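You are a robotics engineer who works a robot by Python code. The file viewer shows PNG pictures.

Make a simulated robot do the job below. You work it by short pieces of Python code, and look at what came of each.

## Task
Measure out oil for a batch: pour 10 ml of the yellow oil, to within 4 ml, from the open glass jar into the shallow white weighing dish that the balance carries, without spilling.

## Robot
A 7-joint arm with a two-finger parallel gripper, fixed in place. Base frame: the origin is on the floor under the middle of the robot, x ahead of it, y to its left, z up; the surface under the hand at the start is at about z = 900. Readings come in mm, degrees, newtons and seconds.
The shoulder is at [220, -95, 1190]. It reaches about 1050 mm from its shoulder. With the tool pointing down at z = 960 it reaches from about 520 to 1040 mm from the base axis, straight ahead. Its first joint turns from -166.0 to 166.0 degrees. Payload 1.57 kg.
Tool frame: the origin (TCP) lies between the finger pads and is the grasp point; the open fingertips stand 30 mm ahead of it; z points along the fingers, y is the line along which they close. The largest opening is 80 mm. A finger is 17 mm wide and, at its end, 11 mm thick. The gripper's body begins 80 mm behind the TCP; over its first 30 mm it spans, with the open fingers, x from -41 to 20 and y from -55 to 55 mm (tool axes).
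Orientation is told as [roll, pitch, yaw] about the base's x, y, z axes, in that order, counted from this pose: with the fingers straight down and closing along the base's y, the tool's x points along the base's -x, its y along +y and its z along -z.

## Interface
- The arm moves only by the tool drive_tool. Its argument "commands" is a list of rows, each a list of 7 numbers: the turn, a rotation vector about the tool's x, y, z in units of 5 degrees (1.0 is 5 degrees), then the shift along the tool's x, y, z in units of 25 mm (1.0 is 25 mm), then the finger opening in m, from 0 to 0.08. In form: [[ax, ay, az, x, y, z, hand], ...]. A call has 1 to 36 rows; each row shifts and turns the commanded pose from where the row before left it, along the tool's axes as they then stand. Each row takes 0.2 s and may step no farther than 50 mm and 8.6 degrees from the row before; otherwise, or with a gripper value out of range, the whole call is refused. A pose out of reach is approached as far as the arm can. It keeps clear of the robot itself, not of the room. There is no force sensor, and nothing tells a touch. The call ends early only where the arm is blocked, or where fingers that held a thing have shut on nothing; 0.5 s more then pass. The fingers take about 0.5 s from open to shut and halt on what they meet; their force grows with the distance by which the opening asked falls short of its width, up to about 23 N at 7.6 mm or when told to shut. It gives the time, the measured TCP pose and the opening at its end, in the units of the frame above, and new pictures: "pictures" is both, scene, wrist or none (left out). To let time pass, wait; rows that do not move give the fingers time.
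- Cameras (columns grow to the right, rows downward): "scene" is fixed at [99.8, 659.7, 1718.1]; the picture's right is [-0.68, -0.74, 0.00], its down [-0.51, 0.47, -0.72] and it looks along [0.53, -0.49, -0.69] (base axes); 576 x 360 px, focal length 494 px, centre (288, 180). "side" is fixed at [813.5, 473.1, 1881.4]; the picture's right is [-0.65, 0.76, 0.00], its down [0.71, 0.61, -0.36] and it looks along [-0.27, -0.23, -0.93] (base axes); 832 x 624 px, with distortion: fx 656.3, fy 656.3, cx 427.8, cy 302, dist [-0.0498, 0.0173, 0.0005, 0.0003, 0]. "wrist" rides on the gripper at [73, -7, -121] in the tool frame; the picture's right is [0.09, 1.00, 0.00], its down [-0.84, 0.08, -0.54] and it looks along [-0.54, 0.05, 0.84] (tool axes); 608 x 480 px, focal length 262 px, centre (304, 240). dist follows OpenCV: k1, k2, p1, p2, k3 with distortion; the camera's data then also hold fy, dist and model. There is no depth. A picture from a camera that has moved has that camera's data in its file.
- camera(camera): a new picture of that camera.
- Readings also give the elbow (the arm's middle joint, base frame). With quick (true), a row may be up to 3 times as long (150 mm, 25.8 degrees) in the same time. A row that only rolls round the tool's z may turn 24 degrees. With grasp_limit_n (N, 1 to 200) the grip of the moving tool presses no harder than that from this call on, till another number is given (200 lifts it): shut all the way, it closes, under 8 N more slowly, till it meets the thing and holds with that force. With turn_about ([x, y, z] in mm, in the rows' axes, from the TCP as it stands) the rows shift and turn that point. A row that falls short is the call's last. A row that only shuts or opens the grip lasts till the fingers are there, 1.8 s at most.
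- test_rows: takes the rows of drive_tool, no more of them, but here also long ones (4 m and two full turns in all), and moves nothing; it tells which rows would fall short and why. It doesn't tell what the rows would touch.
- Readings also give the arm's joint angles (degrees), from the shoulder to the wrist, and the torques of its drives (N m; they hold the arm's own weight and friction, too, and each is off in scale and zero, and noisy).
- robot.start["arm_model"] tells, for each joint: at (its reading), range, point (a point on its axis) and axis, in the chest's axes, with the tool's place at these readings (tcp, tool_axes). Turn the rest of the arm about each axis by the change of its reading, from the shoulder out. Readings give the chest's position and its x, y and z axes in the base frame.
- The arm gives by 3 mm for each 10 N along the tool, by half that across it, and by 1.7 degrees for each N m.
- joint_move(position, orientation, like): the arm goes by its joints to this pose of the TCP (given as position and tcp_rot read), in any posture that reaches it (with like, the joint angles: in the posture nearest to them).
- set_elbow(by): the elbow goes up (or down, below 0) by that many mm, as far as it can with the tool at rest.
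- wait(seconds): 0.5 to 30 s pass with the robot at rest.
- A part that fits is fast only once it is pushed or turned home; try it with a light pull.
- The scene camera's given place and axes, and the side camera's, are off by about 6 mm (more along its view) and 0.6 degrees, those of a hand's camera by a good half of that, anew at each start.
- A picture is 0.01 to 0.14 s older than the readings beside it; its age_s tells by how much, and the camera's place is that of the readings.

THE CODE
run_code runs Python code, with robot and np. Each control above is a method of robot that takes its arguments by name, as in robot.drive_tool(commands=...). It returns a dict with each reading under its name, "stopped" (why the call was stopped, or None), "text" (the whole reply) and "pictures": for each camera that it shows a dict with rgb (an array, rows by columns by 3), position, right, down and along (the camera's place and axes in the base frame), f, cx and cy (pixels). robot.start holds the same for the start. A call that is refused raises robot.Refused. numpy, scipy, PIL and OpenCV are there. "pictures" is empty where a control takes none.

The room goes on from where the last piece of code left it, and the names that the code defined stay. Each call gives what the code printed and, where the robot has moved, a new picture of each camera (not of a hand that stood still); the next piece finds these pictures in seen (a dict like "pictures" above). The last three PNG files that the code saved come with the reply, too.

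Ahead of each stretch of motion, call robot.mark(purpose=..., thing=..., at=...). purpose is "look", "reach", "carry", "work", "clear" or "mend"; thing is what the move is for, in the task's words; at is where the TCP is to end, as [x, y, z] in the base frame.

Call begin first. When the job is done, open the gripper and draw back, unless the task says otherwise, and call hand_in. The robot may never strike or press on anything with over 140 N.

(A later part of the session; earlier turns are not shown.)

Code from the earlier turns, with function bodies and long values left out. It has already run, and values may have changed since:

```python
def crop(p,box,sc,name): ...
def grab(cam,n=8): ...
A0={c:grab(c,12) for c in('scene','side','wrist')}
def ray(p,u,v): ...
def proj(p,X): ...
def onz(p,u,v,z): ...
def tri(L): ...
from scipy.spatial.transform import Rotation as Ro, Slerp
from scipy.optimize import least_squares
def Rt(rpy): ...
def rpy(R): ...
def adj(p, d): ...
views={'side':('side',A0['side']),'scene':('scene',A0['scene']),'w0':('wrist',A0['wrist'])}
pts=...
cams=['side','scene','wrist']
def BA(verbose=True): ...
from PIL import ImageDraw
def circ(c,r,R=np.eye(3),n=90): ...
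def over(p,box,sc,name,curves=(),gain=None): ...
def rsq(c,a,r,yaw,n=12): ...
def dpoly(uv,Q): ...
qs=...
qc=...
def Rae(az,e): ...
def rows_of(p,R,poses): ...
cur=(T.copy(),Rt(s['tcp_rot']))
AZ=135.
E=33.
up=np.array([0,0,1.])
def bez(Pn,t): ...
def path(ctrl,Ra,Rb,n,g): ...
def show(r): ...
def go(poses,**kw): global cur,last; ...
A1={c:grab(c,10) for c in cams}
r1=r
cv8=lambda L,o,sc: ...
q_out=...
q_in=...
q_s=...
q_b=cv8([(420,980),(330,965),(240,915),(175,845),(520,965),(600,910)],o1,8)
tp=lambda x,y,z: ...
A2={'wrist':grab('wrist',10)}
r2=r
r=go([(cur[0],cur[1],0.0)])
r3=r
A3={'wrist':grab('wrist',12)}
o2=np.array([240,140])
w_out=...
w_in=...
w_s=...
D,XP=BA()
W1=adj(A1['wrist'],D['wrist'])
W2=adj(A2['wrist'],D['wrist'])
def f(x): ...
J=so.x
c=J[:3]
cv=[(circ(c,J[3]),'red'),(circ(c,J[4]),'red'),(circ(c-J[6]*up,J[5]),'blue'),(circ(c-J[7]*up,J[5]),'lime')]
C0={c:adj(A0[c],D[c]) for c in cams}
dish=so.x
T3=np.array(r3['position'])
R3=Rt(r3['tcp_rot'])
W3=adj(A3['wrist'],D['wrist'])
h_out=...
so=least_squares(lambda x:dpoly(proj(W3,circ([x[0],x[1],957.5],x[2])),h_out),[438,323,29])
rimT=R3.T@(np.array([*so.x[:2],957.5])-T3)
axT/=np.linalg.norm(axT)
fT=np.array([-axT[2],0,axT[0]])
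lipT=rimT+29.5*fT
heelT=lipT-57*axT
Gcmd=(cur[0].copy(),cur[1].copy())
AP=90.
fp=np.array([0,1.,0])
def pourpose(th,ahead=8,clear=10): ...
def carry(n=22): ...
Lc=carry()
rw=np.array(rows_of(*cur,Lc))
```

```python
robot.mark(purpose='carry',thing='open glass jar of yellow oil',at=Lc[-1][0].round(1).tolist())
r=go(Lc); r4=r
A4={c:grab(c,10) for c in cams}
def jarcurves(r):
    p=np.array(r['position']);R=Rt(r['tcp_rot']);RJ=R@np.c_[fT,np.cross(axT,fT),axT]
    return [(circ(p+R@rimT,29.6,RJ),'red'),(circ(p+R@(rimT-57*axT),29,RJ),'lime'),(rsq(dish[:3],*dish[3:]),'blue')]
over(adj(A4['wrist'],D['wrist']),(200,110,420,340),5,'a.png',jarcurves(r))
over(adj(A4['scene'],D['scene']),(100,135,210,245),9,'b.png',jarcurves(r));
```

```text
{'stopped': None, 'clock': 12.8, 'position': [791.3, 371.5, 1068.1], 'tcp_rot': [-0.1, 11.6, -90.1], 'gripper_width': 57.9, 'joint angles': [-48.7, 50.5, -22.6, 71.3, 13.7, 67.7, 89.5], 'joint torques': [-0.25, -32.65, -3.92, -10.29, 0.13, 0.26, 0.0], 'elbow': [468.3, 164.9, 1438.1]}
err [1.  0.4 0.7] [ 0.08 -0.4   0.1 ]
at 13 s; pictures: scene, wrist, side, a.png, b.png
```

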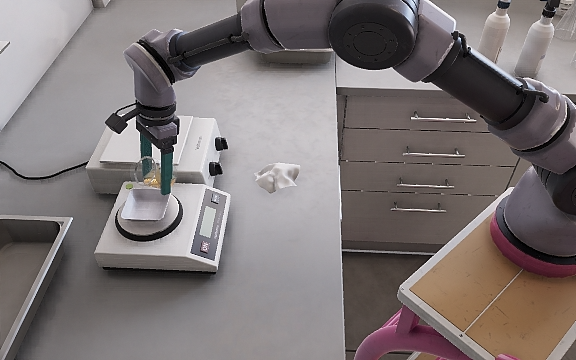

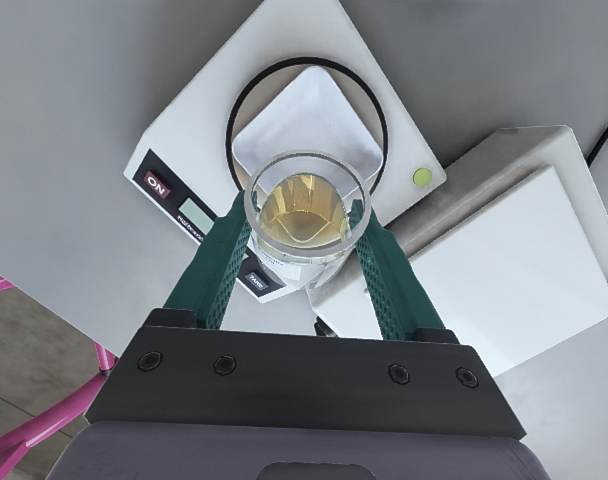

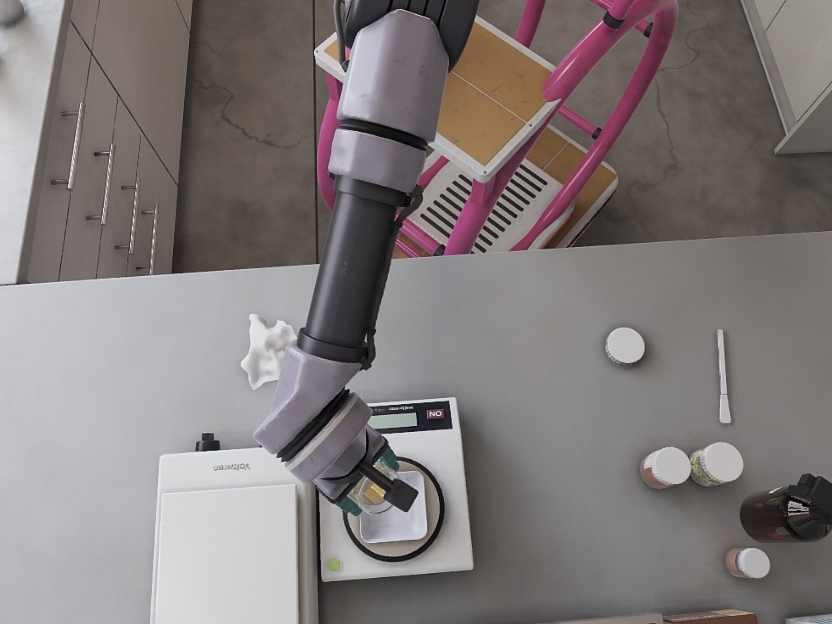

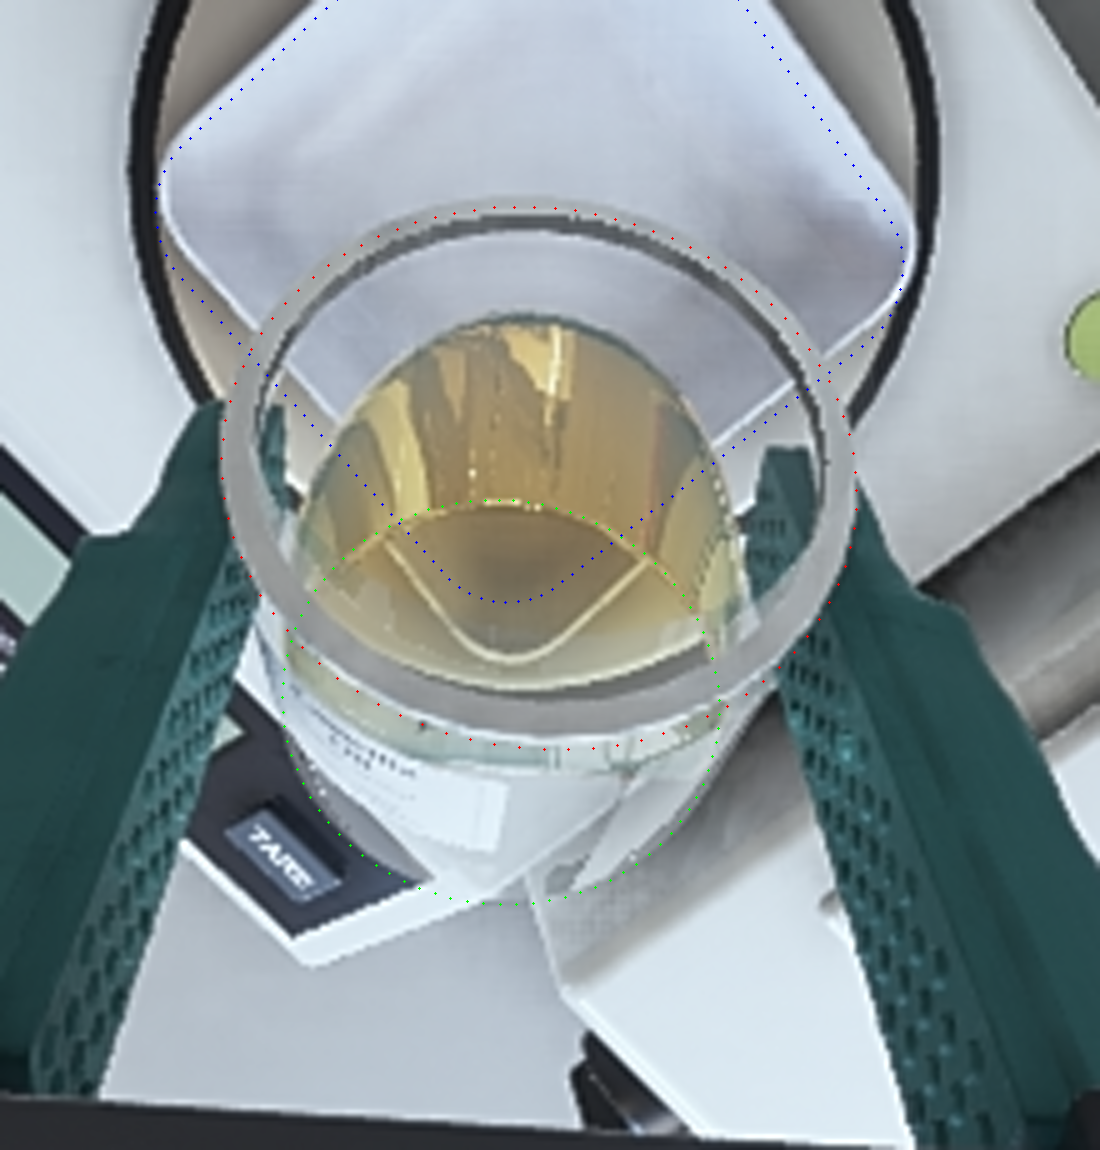

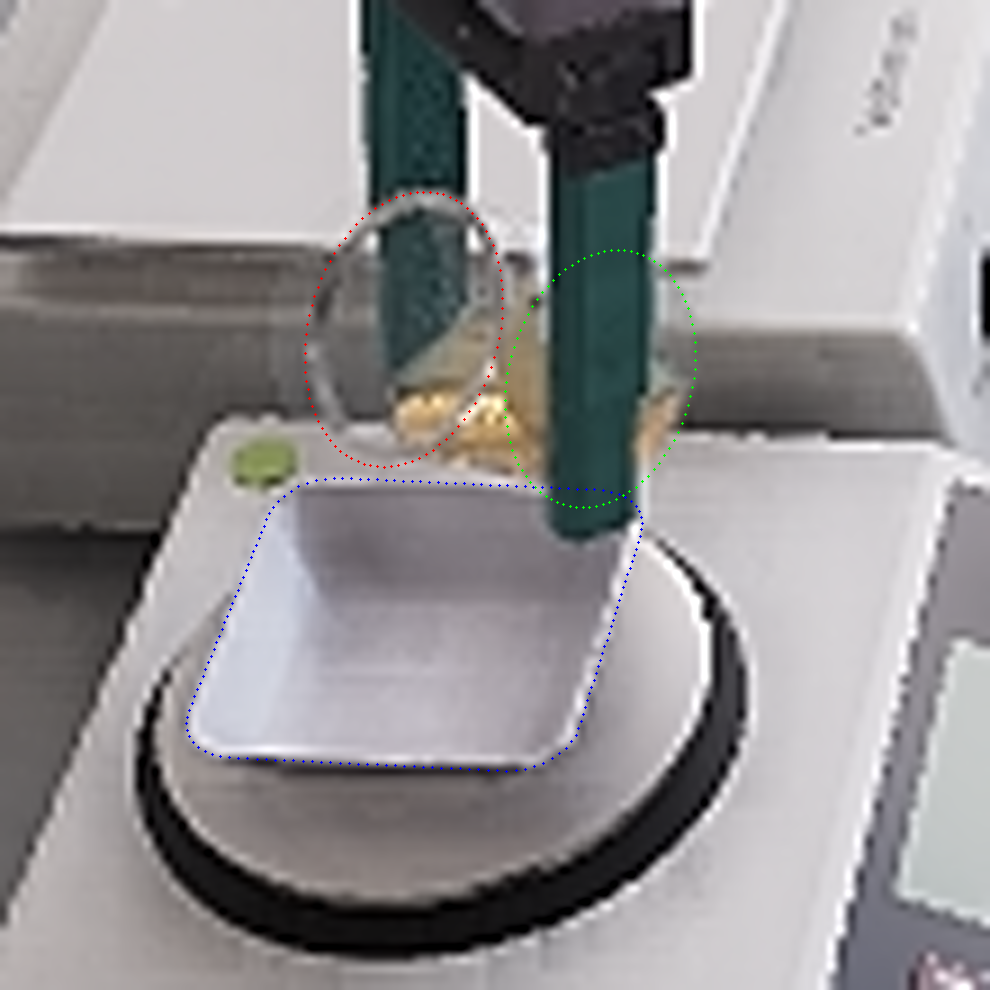

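```python
def toolcam(p,r):
    P=np.array(r['position']);R=Rt(r['tcp_rot']);q=adj(p,D['wrist']);q['position']=R.T@(q['position']-P)
    for k in('right','down','along'): q[k]=R.T@q[k]
    return q
K3=toolcam(A3['wrist'],r3);K4=toolcam(A4['wrist'],r4)
for K in(K3,K4,toolcam(A1['wrist'],r1),toolcam(A2['wrist'],r2)): print(K['position'].round(2),K['along'].round(4),K['right'].round(4))
def KK(p): q=dict(K3); q['rgb']=p['rgb']; q.pop('rgbf'); q.update({'rgbf':p['rgbf']} if 'rgbf' in p else {}); return q
RJ=np.c_[fT,np.cross(axT,fT),axT]
def edge(th,dtip,Ri=27.5,H=54,roll=0):
    # oil outline; dtip = depth of the tongue's tip under the rim
    a=np.linspace(-np.pi,np.pi,181); x=Ri*np.cos(a); y=Ri*np.sin(a); t=np.tan(np.radians(th))
    z=-dtip-(Ri-x)*t+roll*y
    m=z<-H
    if m.any(): x=np.where(m,Ri-(H-dtip)/t,x); z=np.maximum(z,-H); y=np.clip(y,-np.sqrt(np.maximum(Ri**2-x**2,0)),np.sqrt(np.maximum(Ri**2-x**2,0)))
    return rimT+np.c_[x,y,z]@RJ.T
def vol(th,dtip,Ri=27.5,H=54):
    x=np.linspace(-Ri,Ri,2001); h=np.clip(H-dtip-(Ri-x)*np.tan(np.radians(th)),0,H)
    return np.trapezoid(2*np.sqrt(Ri**2-x**2)*h,x)/1000 if hasattr(np,'trapezoid') else np.trapz(2*np.sqrt(Ri**2-x**2)*h,x)/1000
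def tilt(r): return np.degrees(np.arccos((Rt(r['tcp_rot'])@axT)[2]))
print(tilt(r4))
e4=cv8([(520,312),(450,329),(390,372),(335,440),(300,510),(590,327),(650,368),(700,430),(733,510)],np.array([200,110]),5)
e3=cv8([(415,399),(315,419),(215,479),(160,540),(535,414),(655,490),(725,585),(750,660),(725,845),(675,910),(585,967),(475,989),(425,987)],o2,7)
so=least_squares(lambda x:dpoly(proj(K3,edge(0,x[0],x[1])),e3),[42,27.5]);print(so.x,so.fun.round(1)); d3,Ri=so.x
so=least_squares(lambda x:dpoly(proj(K3,edge(tilt(r4),x[0],Ri)),e4),[17]);print(so.x,so.fun.round(1)); d4=so.x[0]
for H in(50,52,53,54,55,56): print(H,vol(0,d3,Ri,H),vol(tilt(r4),d4,Ri,H))
over(K3,(240,140,385,300),7,'a.png',[(edge(0,d3,Ri),'blue')],(50,240))
over(KK(A4['wrist']),(240,140,385,300),7,'b.png',[(edge(tilt(r4),d4,Ri),'blue')],(50,240));
```

```text
[  71.61   -8.9  -119.83] [-0.5329  0.051   0.8446] [ 0.0892  0.996  -0.0039]
[  72.4    -9.22 -120.1 ] [-0.532   0.0526  0.8451] [ 0.0901  0.9959 -0.0053]
[  69.72   -8.4  -119.59] [-0.5328  0.0503  0.8448] [ 0.088   0.9961 -0.0038]
[  71.51   -8.58 -120.51] [-0.5341  0.0501  0.8439] [ 0.0885  0.9961 -0.0031]
45.400105248780676
[41.34303894 28.14055221] [ 0.5  0.1 -0.7 -0.8  0.9 -0.1 -0.5 -0.5  0.7  0.9  0.5 -0.3 -0.7]
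[16.21874941] [ 0.3  0.2 -0.3 -0.2  0.4 -0.2 -0.5  0.1  0.7]
50 21.536514956807004 22.34997479132899
52 26.512051937205424 25.525214302650244
53 28.99982042740463 27.193584244038497
54 31.487588917603837 28.9150811282143
55 33.97535740780304 30.68907900682068
56 36.463125898002254 32.514871531775846
at 13 s; pictures: a.png, b.png
```

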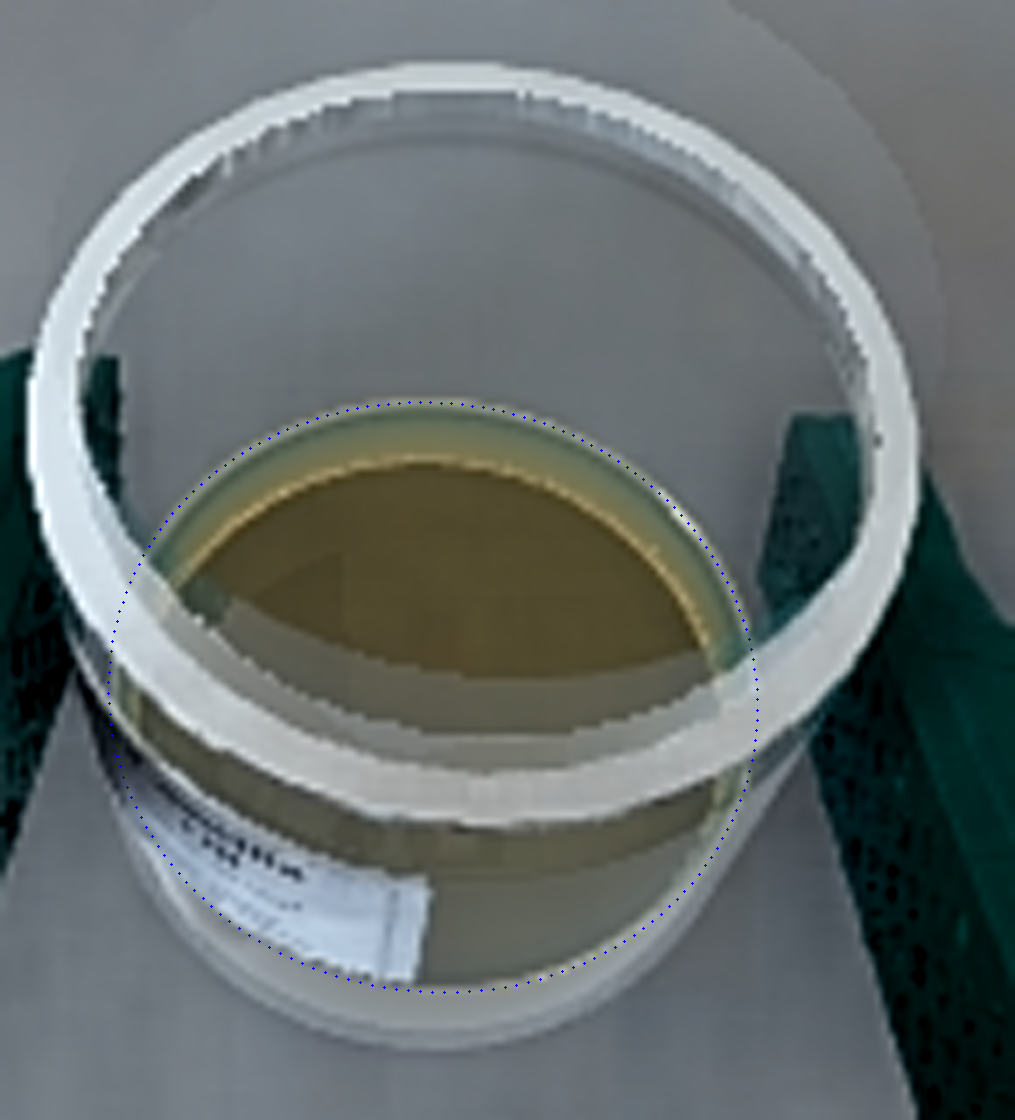

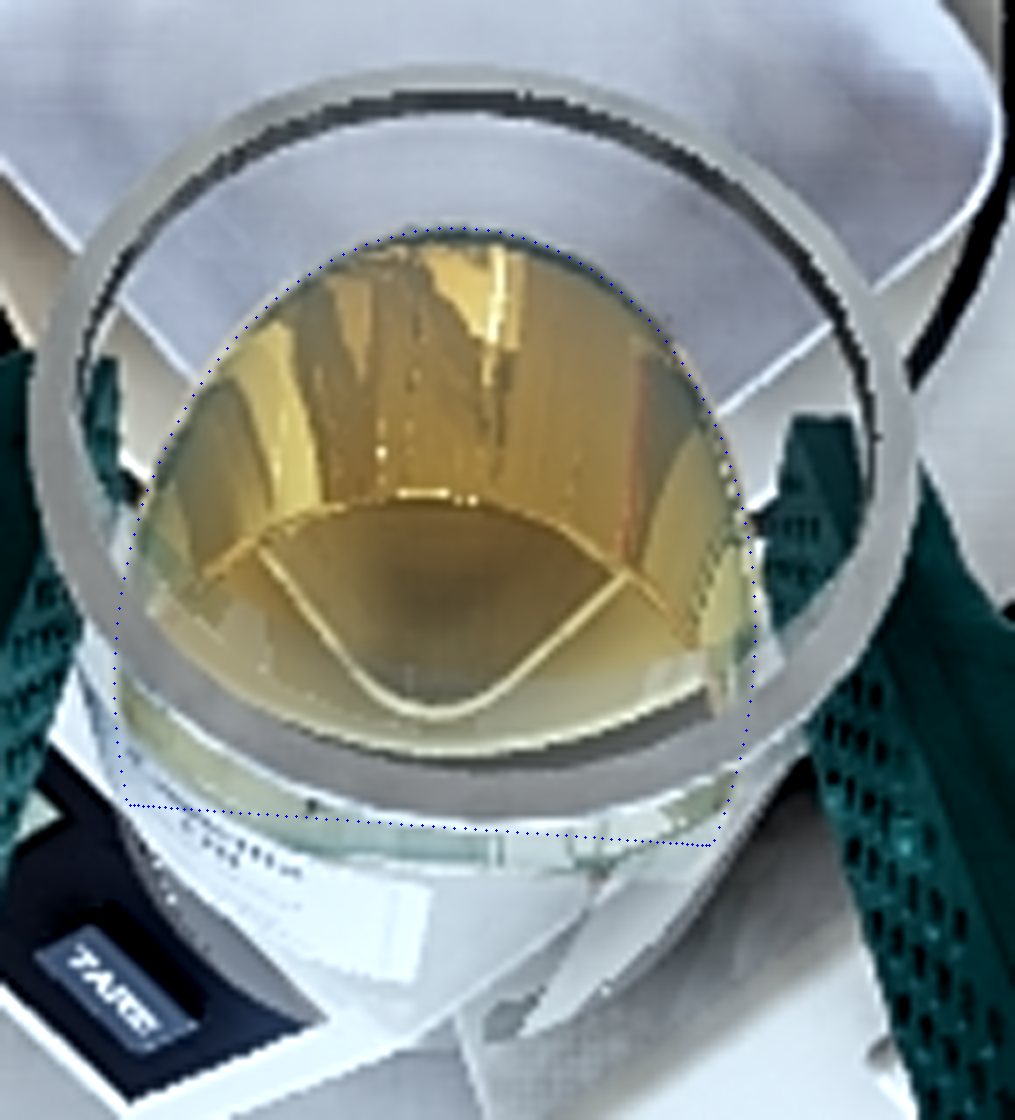

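```python
from scipy.ndimage import map_coordinates, gaussian_filter1d
def snap(img,uv,sel,w=2.5,feat=None,sign=0,minmag=3):
    # strongest edge along each normal of the curve
    t=np.gradient(uv,axis=0); t/=np.linalg.norm(t,axis=1)[:,None]+1e-9; n=np.c_[t[:,1],-t[:,0]]
    if np.mean(((uv-uv.mean(0))*n).sum(1))<0: n=-n
    ss=np.arange(-w-1,w+1.01,.1); out=[]
    F=img if feat is None else feat(img)[...,None]
    for i in sel:
        pr=0
        for o in(-1,0,1):
            q=uv[i]+o*t[i]+ss[:,None]*n[i]-.5
            pr=pr+np.stack([map_coordinates(F[...,c],[q[:,1],q[:,0]],order=1) for c in range(F.shape[2])],1)/3
        g=gaussian_filter1d(pr,5,axis=0,order=1)*10
        m=np.linalg.norm(g,axis=1) if sign==0 else sign*g.mean(1)
        k=10+m[10:-10].argmax()
        if 10<k<len(ss)-11 and m[k]>minmag: out.append(uv[i]+ss[k]*n[i])
    return np.array(out)
def mark_pts(im,box,sc,Q,col):
    d=ImageDraw.Draw(im)
    for u,v in (Q-box[:2])*sc: d.ellipse([u-2,v-2,u+2,v+2],fill=col)
box=(240,140,385,300)
uvr=proj(K3,circ(rimT,29.6,RJ,91))
Q3r=snap(A3['wrist']['rgbf'],uvr,range(90),3,sign=-1,minmag=10)
Q4r=snap(A4['wrist']['rgbf'],uvr,range(90),2.6,minmag=10)
def fr(x,Q):
    R=Ro.from_rotvec(np.radians([x[3],x[4],0])).as_matrix()
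    return dpoly(proj(K3,circ(rimT+x[:3],29.6,RJ@R,181)),Q)
for Q in(Q3r,Q4r):
    so=least_squares(fr,np.zeros(5),args=(Q,),loss='soft_l1',f_scale=.3);print(so.x.round(2),so.fun.round(1))
im=over(K3,box,7,'a.png',(),(50,240));mark_pts(im,box,7,Q3r,'red');im.save('a.png')
im=over(A4['wrist'],(250,215,360,295),11,'b.png',(),(90,230))
```

```text
[ 0.03 -0.18  0.38 -0.62 -0.33] [ 0.2  0.1  0.1  0.3 -0.1 -0.   0.1  0.   0.1  0.2 -0.1  0.   0.  -0.  -0.  -0.  -0.  -0.1 -0.3 -0.2 -0.1 -0.1 -0.1  0.1 -0.1 -0.   0.2 -0.1 -0.
  0.2  0.1  0.1  0.   0.1  0.2  0.1  0.4  0.5 -0.4 -0.3 -0.3 -0.3  0.4  0.2 -0.3 -0.   0.  -0.7 -0.2  0.4 -0.1 -0.2 -0.1 -0.1  0.1 -0.1  0.1  0.2
  0.3  0.3  0.2  0.   0.1  0.  -0.1  0.2 -0.1 -0.3 -0.  -0.  -0.1  0.  -0.  -0.1  0.1 -0.2  0.  -0.  -0.1  0.  -0.  -0.1  0.1  0.  -0.1  0.1 -0.1
 -0.  -0.  -0.1]
[ 0.25 -0.11  0.21 -0.5   0.7 ] [ 0.3  0.2  0.2  0.  -0.1 -0.2 -0.3 -0.4 -0.1 -0.5  0.6 -0.2  0.2 -0.1 -0.1 -0.  -0.1  0.1  0.6  0.5  0.6  1.8 -0.1  3.   1.3 -0.4 -0.2 -0.3 -0.2
 -0.  -0.3 -0.1 -0.1 -0.  -0.2 -0.2 -0.4  0.1 -0.  -0.2 -0.3  1.1  0.9 -0.4  1.   0.9  0.6  0.3  0.5  0.1 -0.   0.  -0.3 -0.4 -0.1 -0.3  0.4 -0.6
 -0.7 -0.4  1.1 -0.1 -0.3  0.   0.1  0.2  0.   0.2]
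at 13 s; pictures: a.png, b.png
```

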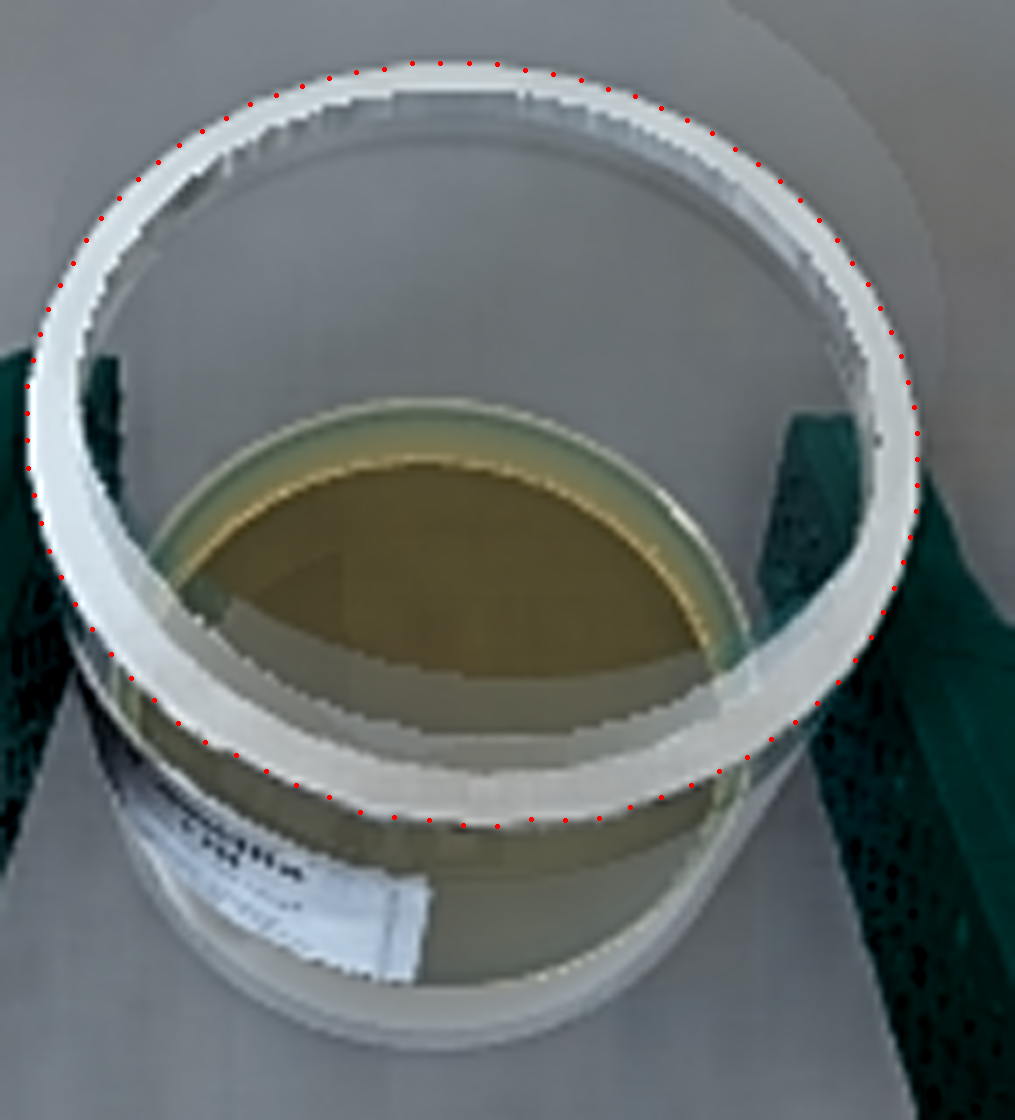

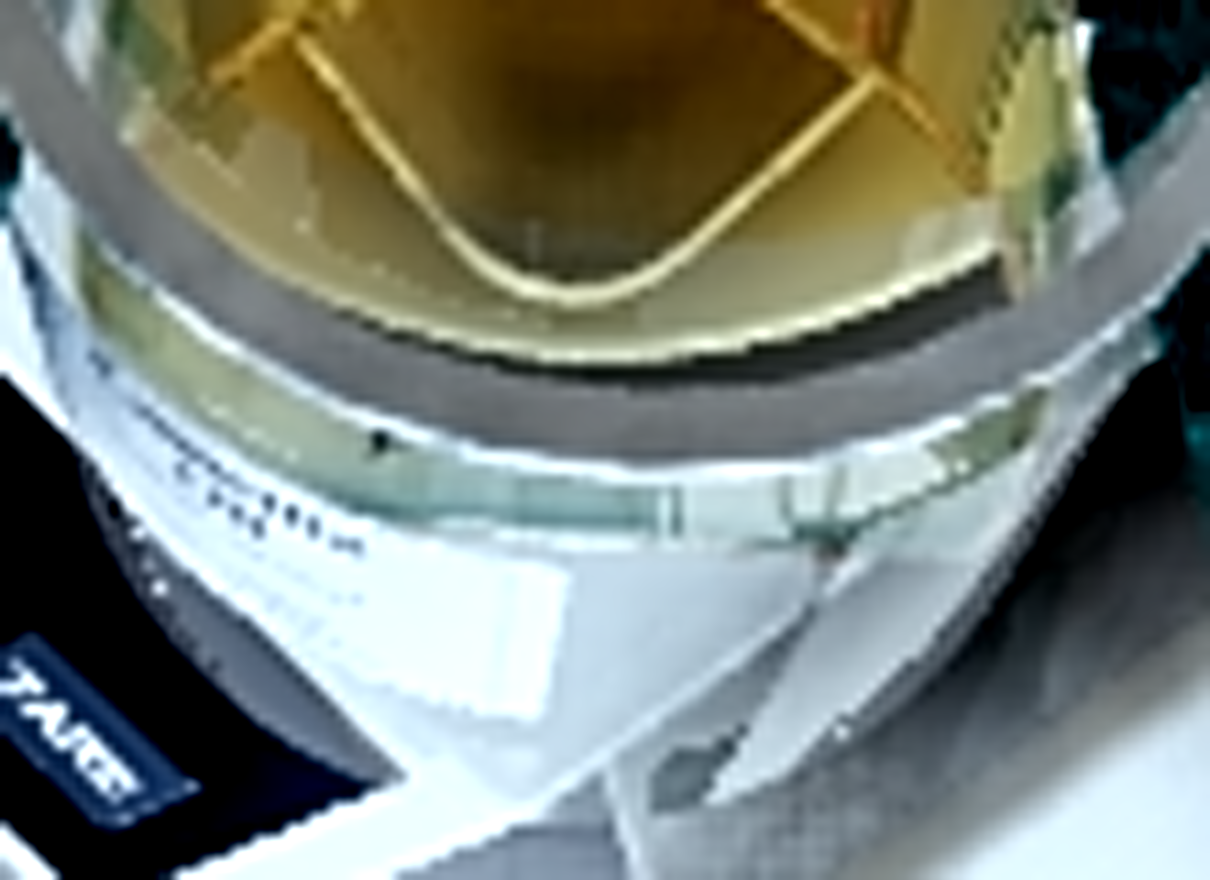

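```python
so=least_squares(lambda x:fr(np.r_[x,0,0],Q3r),np.zeros(3),loss='soft_l1',f_scale=.3);print(so.x,so.fun.std()); rimT=rimT+so.x
uv=proj(K3,edge(0,d3,Ri)); Q3s=snap(A3['wrist']['rgbf'],uv,list(range(58,126,2)),1.8,sign=-1,minmag=3)
uv=proj(K3,edge(0,d3,Ri)); Q3n=snap(A3['wrist']['rgbf'],uv,list(range(152,181,2))+list(range(0,30,2)),2,feat=lambda a:a[...,2],sign=1,minmag=3)
Q3n=Q3n[Q3n[:,0]>302]
so=least_squares(lambda x:dpoly(proj(K3,edge(0,x[0],x[1])),np.r_[Q3s,Q3n]),[42,27.5],loss='soft_l1',f_scale=.3);print(so.x,so.fun.round(1)); d3,Ri=so.x
uv=proj(K3,edge(tilt(r4),d4,Ri)); Q4s=snap(A4['wrist']['rgbf'],uv,list(range(58,123,2)),2,feat=lambda a:a[...,2],sign=1,minmag=3)
so=least_squares(lambda x:dpoly(proj(K3,edge(x[1],x[0],Ri,roll=x[2])),Q4s),[17,45,0],loss='soft_l1',f_scale=.3);print(so.x,so.fun.round(1))
so=least_squares(lambda x:dpoly(proj(K3,edge(tilt(r4),x[0],Ri)),Q4s),[17],loss='soft_l1',f_scale=.3);print(so.x); d4=so.x[0]
from scipy.optimize import brentq
for H in(51,52,53,54,55,56):
    V=vol(tilt(r4),d4,Ri,H); g=lambda th:vol(th,-(Ri-26.6)*np.tan(np.radians(th)),Ri,H)
    print(H,round(vol(0,d3,Ri,H),1),round(V,1),[round(brentq(lambda t:g(t)-(V-dv),30,88),1) for dv in(0,6,10,14)])
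im=over(K3,box,7,'a.png',[(edge(0,d3,Ri),'blue')],(50,240));mark_pts(im,box,7,np.r_[Q3s,Q3n],'red');im.save('a.png')
```

```text
[ 0.15365783 -0.11808102  0.20420802] 0.2504122024539813
[40.50111319 27.94879084] [ 0.4  0.6  0.5  0.2  0.2  0.3  0.3  0.3  0.3  0.1  0.   0.1  0.   0.  -0.1  0.2  0.  -0.1 -0.1  0.  -0.2 -0.  -0.2 -0.2 -0.2 -0.3 -0.2 -0.1 -0.2
 -0.1 -0.1 -0.1 -0.2 -0.3  0.3  0.4  0.2  0.4  0.2  0.2  0.  -0.1 -0.1 -0.3 -0.4 -0.5 -0.9 -0.3]
[16.29640605 44.89067832 -0.0380074 ] [-1.7  0.4  0.4  0.3 -0.1 -0.4 -0.4  0.1  0.3  0.  -0.   0.3 -0.1 -0.3 -0.2  0.  -0.2 -0.   0.   0.   0.2  0.4  0.1  0.1 -0.   0.1  0.1 -0.3 -0.2
 -0.2 -0.4  0.2  0.3]
[16.28455453]
51 25.8 23.7 [65.4, 70.1, 73.6, 77.5]
52 28.2 25.3 [65.0, 69.4, 72.7, 76.3]
53 30.7 27.0 [64.7, 68.8, 71.9, 75.3]
54 33.1 28.7 [64.3, 68.3, 71.2, 74.3]
55 35.6 30.4 [64.0, 67.7, 70.5, 73.4]
56 38.0 32.2 [63.7, 67.2, 69.8, 72.6]
at 13 s; pictures: a.png
```

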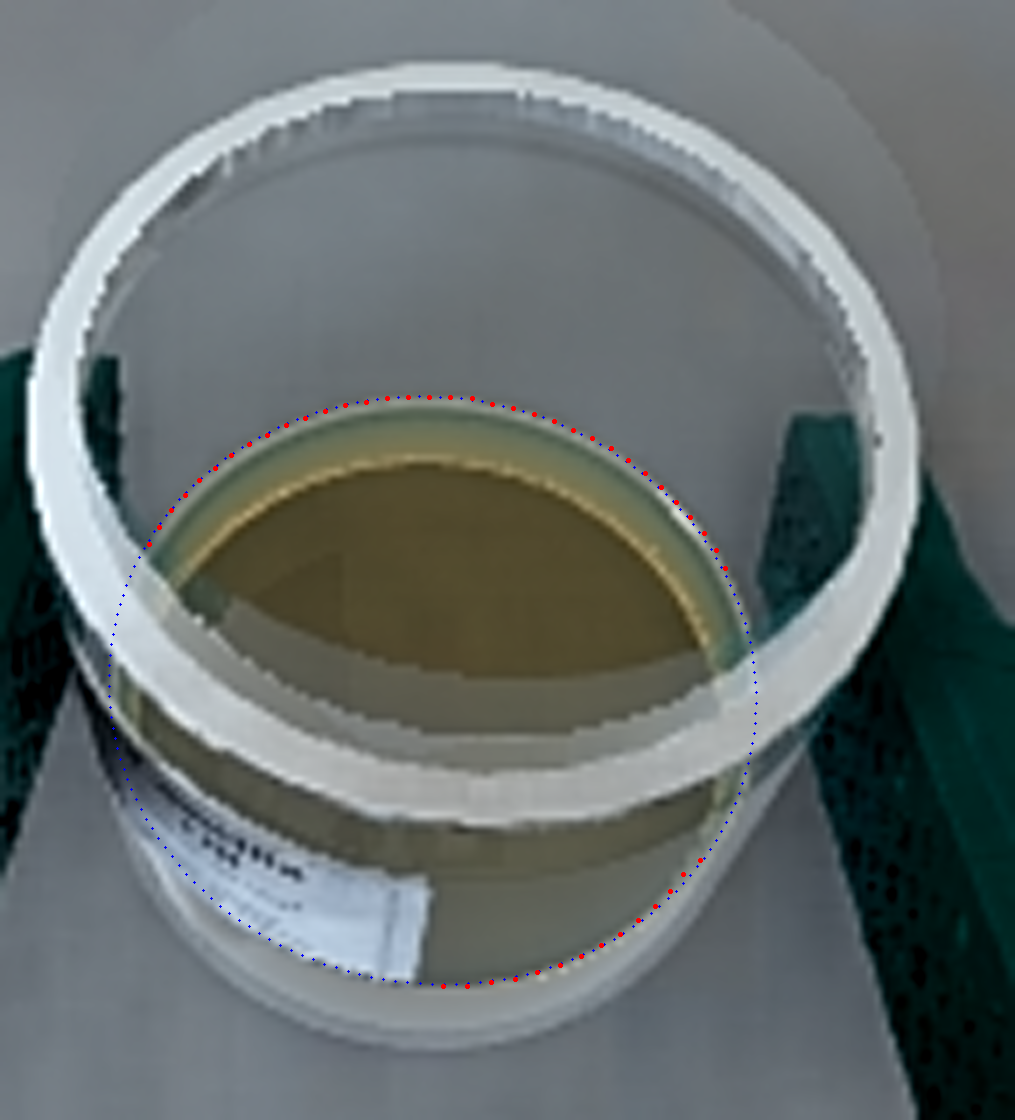

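```python
def tiltto(t0,t1,n,c0=9,c1=9,a0=10,a1=10):
    L=[]
    for k in range(1,n+1):
        u=(1-np.cos(np.pi*k/n))/2; L.append(pourpose(t0+(t1-t0)*u,a0+(a1-a0)*u,c0+(c1-c0)*u))
    return L
robot.mark(purpose='work',thing='pour 10 ml of the yellow oil into the weighing dish',at=pourpose(71,10,9)[0].round(1).tolist())
r=go(tiltto(45,60,8,18,9,8,10)); r5=r
A5={c:grab(c,8) for c in ('wrist','scene')}
def meas(A,r,d0,sel=range(62,119,1),H=53.5,name='a.png'):
    th=tilt(r); d=d0
    for it in range(3):
        Q=snap(A['wrist']['rgbf'],proj(K3,edge(th,d,Ri,H)),list(sel),3 if it==0 else 2,feat=lambda a:a[...,2],sign=1,minmag=3)
        so=least_squares(lambda x:dpoly(proj(K3,edge(th,x[0],Ri,H)),Q),[d],loss='soft_l1',f_scale=.3); d=so.x[0]
    print('tilt %.2f tip %.2f V %.2f n %d rms %.2f'%(th,d,vol(th,d,Ri,H),len(Q),so.fun.std()))
    bx=(230,100,395,275); im=over(KK(A['wrist']),bx,6,name,[(edge(th,d,Ri,H),'blue')],(50,240)); mark_pts(im,bx,6,Q[::3],'red'); im.save(name)
    return d
dpred=lambda th,V,H=53.5: brentq(lambda d:vol(th,d,Ri,H)-V,-60,53)
print(vol(tilt(r4),d4,Ri,53.5))
d5=meas(A5,r5,dpred(tilt(r5),27.8))
over(adj(A5['scene'],D['scene']),(100,135,210,245),9,'b.png',jarcurves(r));
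```

```text
{'stopped': None, 'clock': 14.9, 'position': [790.5, 378.0, 1058.7], 'tcp_rot': [0.0, -3.0, -90.2], 'gripper_width': 57.9, 'joint angles': [-53.4, 57.7, -28.8, 59.5, -0.5, 82.7, 94.2], 'joint torques': [0.36, -34.24, -4.78, -9.95, -0.1, 0.23, -0.05], 'elbow': [469.0, 203.3, 1392.4]}
err [0.2 1.1 1.5] [0.01 0.   0.2 ]
27.798836909339787
tilt 60.00 tip 4.63 V 25.78 n 44 rms 0.90
at 15 s; pictures: scene, wrist, side, a.png, b.png
```

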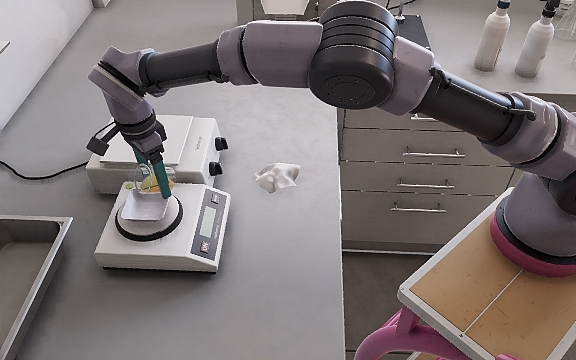

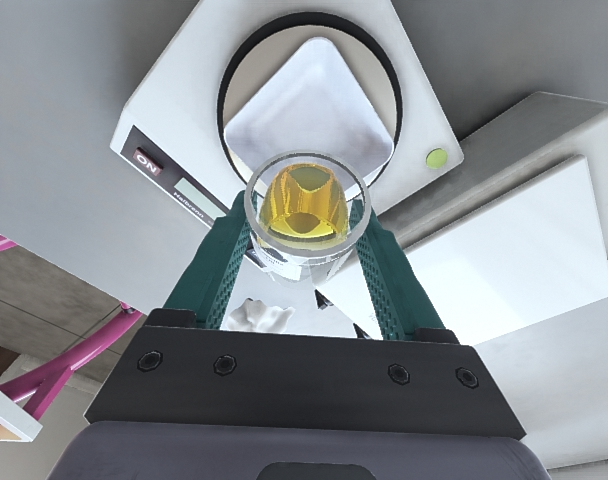

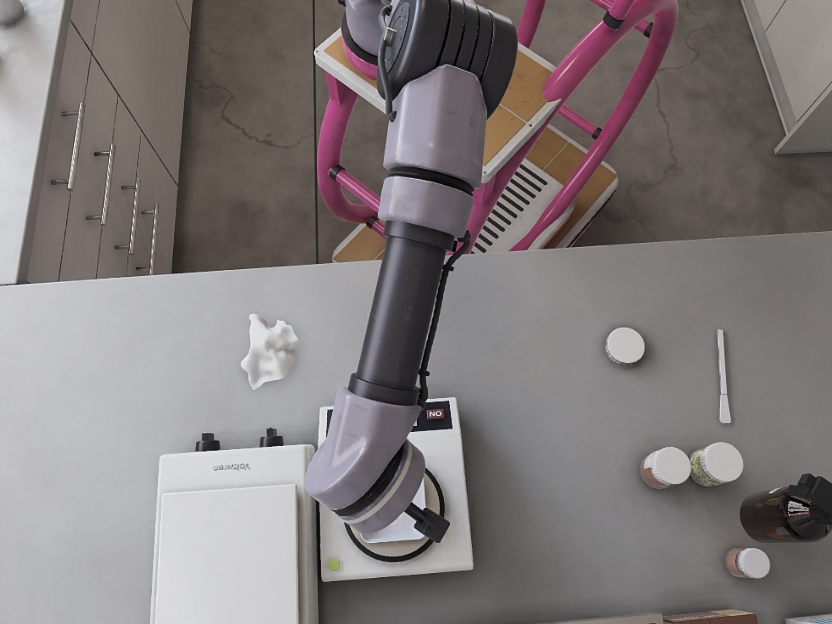

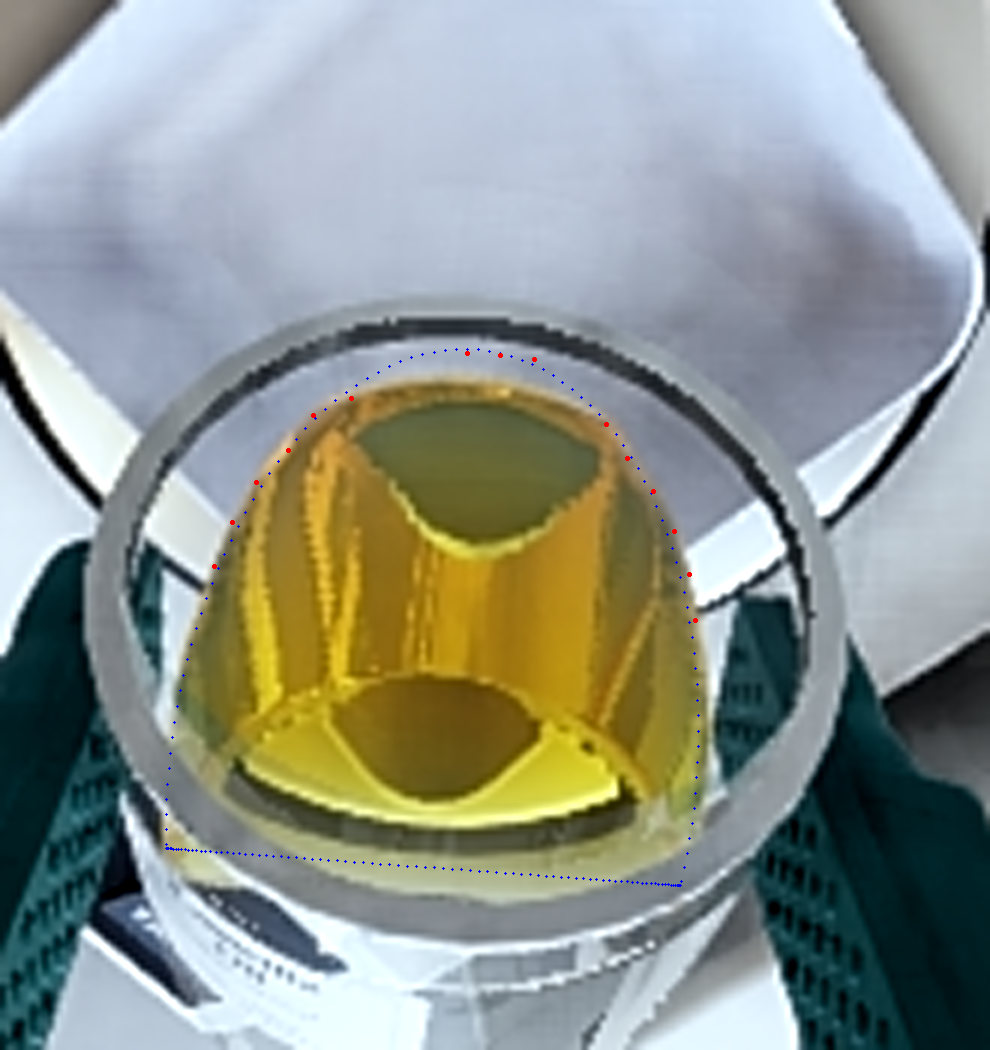

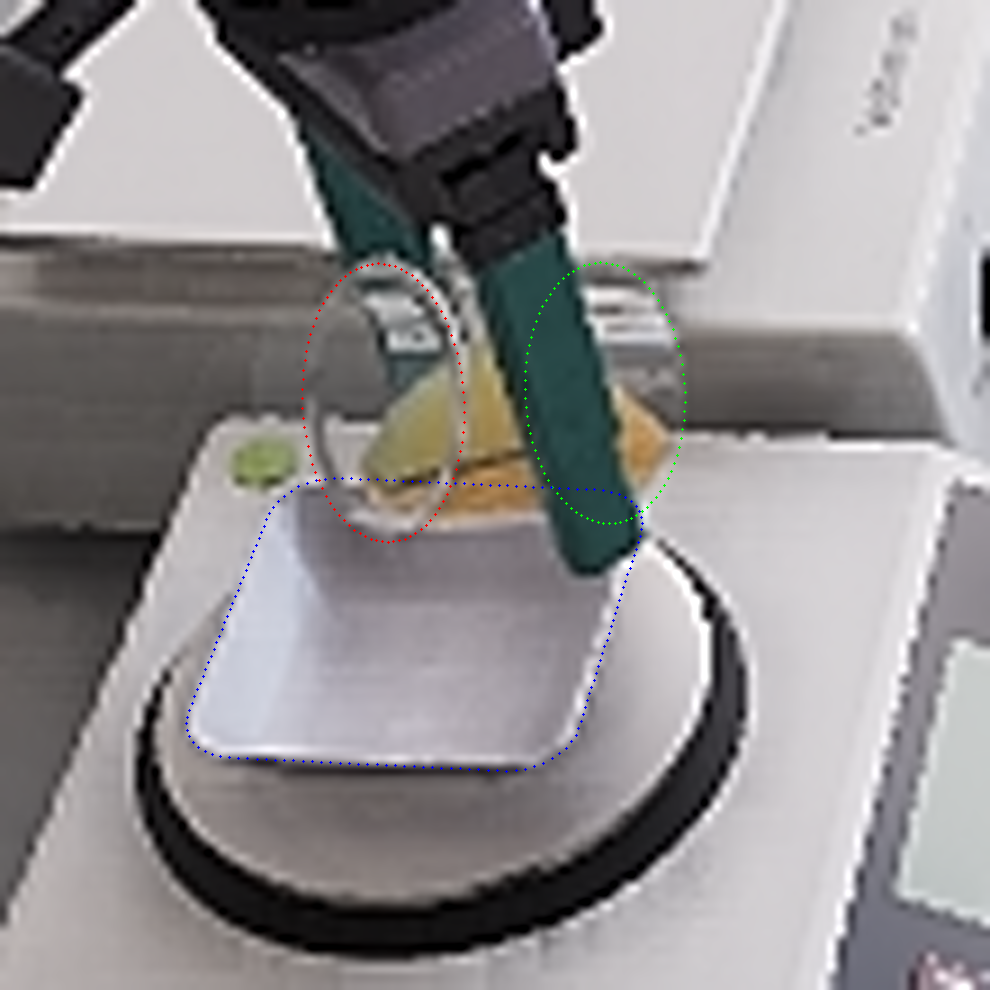

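```python
def rprof(z,N): return np.interp(z,[-N[2],-N[1]],[Ri,N[0]])
def edge2(th,d,N,H=53.5):
    t=np.tan(np.radians(th)); a=np.radians(np.linspace(-100,100,201)); r=np.full_like(a,Ri)
    lo=np.full_like(a,N[0]-.01);hi=np.full_like(a,Ri+.01)
    for i in range(30):
        r=(lo+hi)/2; z=-d-(Ri-r*np.cos(a))*t; m=r>rprof(z,N); hi=np.where(m,r,hi); lo=np.where(m,lo,r)
    return rimT+np.c_[r*np.cos(a),r*np.sin(a),np.clip(z,-H,0)]@RJ.T, z
def vol2(th,d,N,H=53.5):
    z=np.linspace(-H,0,800); r=rprof(z,N); x=Ri+(z+d)/np.tan(np.radians(th)); c=np.clip(x/r,-1,1)
    return (r*r*(np.arccos(c)-c*np.sqrt(1-c*c))).mean()*H/1000
yel=lambda a:a[...,2]-(a[...,0]+a[...,1])/2
blue=lambda a:a[...,2]
N=[26,6,10]
X,z=edge2(60,2.5,N); sel=np.where((z>-40))[0]
Q5=snap(A5['wrist']['rgbf'],proj(K3,X),sel,2.5,feat=blue,sign=1,minmag=8)
so=least_squares(lambda x:dpoly(proj(K3,edge2(60,x[0],x[1:])[0]),Q5),[2.5,*N],loss='soft_l1',f_scale=.3,diff_step=1e-3);print(so.x,so.fun.round(1)); d5=so.x[0];N=so.x[1:]
bx=(240,135,385,275); im=over(KK(A5['wrist']),bx,7,'a.png',[(edge2(60,d5,N)[0],'blue')],(50,240)); mark_pts(im,bx,7,Q5[::3],'red'); im.save('a.png')
for H in(51,52,53,54,55,56):
    V=vol2(60,d5,N,H); g=lambda th:vol2(th,-(Ri-N[0])*np.tan(np.radians(th)),N,H)
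    print(H,round(vol(0,d3,Ri,H),1),round(vol2(45.4,d4,N,H),1),round(V,1),[round(brentq(lambda t:g(t)-(V-dv),30,88),1) for dv in(0,6,10,14)])
```

```text
[ 3.16205377 23.95971679  2.34863787 10.40280198] [ 1.2  1.1  1.   1.   0.9  0.8  0.8  0.9  0.9  1.   1.1  1.2  1.2  1.2  1.   0.6  0.6  0.4  0.4 -0.3  0.9  0.8  0.7  0.5  0.5  0.7  0.7  0.5  0.3
  0.1  0.2  0.2  0.2  0.1 -0.  -0.1 -0.3 -1.5 -1.7 -1.6 -1.6 -1.7 -1.8 -1.8 -1.8 -1.8 -1.4 -0.9 -0.7  0.5  0.6  0.6  0.5  0.3  0.4  0.2  0.2  0.2
  0.1  0.1  0.  -0.1 -0.1 -0.1 -0.1 -0.1 -0.1 -0.1 -0.   0.3  0.4  0.5  0.3  0.1  0.1 -0.1 -0.2 -0.3 -0.3 -0.3 -0.3 -0.2 -0.2 -0.1 -0.1 -0.1 -0.2
 -0.1  0.   0.1  0.1  0.1  0.   0.   0.   0.1  0.2  0.2  0.2  0.1  0.1 -0.  -0.1 -0.1  0.   0.   0.  -0.3 -0.6 -0.6 -0.6 -0.8 -1.  -1.3 -1.4 -1.4
 -1.2 -1.  -0.2  0.1  0.1  0.  -0.2 -0.2 -0.1  0.1  0.3  0.3  0.1  0.1  0.1  0.   0.  -0.2 -0.8 -1.  -0.5 -0.1 -0.   0.   0.1  0.3  0.3  0.3  0.4
  0.3  0.3  0.5  0.4  0.2 -0.  -0.1 -0.2]
51 25.8 23.7 24.4 [68.9, 73.7, 77.3, 81.3]
52 28.2 25.3 25.6 [68.7, 73.3, 76.7, 80.5]
53 30.7 27.0 26.9 [68.6, 73.0, 76.2, 79.7]
54 33.1 28.7 28.2 [68.4, 72.6, 75.7, 79.0]
55 35.6 30.4 29.5 [68.3, 72.3, 75.2, 78.3]
56 38.0 32.3 30.9 [68.1, 72.0, 74.7, 77.7]
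at 15 s; pictures: a.png
```

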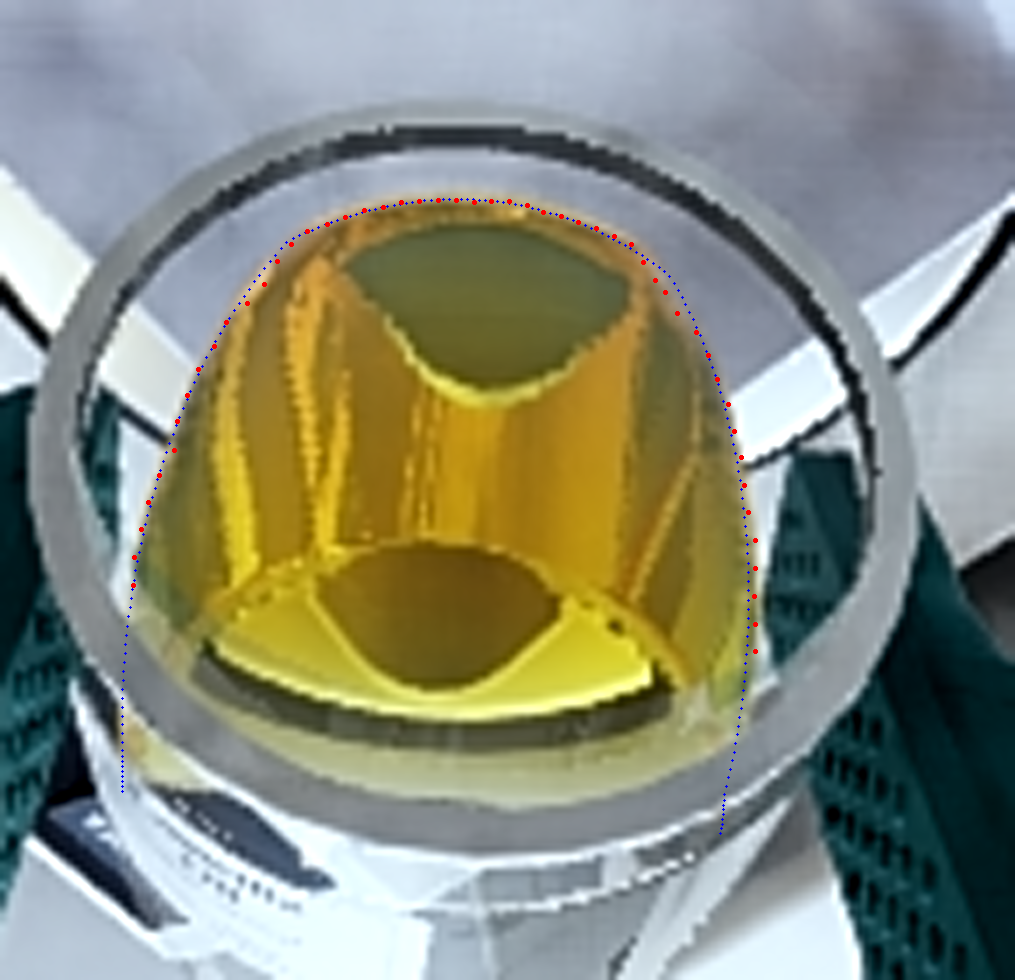

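```python
r=go(tiltto(60,68,10),pictures='both'); r6=r
B6=r['pictures']
over(B6['wrist'],(215,10,405,275),4,'a.png',(),(50,240))
over(adj(B6['scene'],D['scene']),(100,135,210,245),9,'b.png');
```

```text
{'stopped': None, 'clock': 17.6, 'position': [790.1, 379.4, 1055.4], 'tcp_rot': [-0.2, -11.0, -90.2], 'gripper_width': 57.9, 'joint angles': [-54.7, 62.3, -31.5, 51.6, -8.5, 93.3, 93.9], 'joint torques': [0.52, -35.12, -5.01, -9.58, -0.24, 0.22, -0.05], 'elbow': [471.7, 220.0, 1360.9]}
err [-0.2 -0.6  0.2] [0.24 0.   0.2 ]
at 18 s; pictures: scene, wrist, side, a.png, b.png
```

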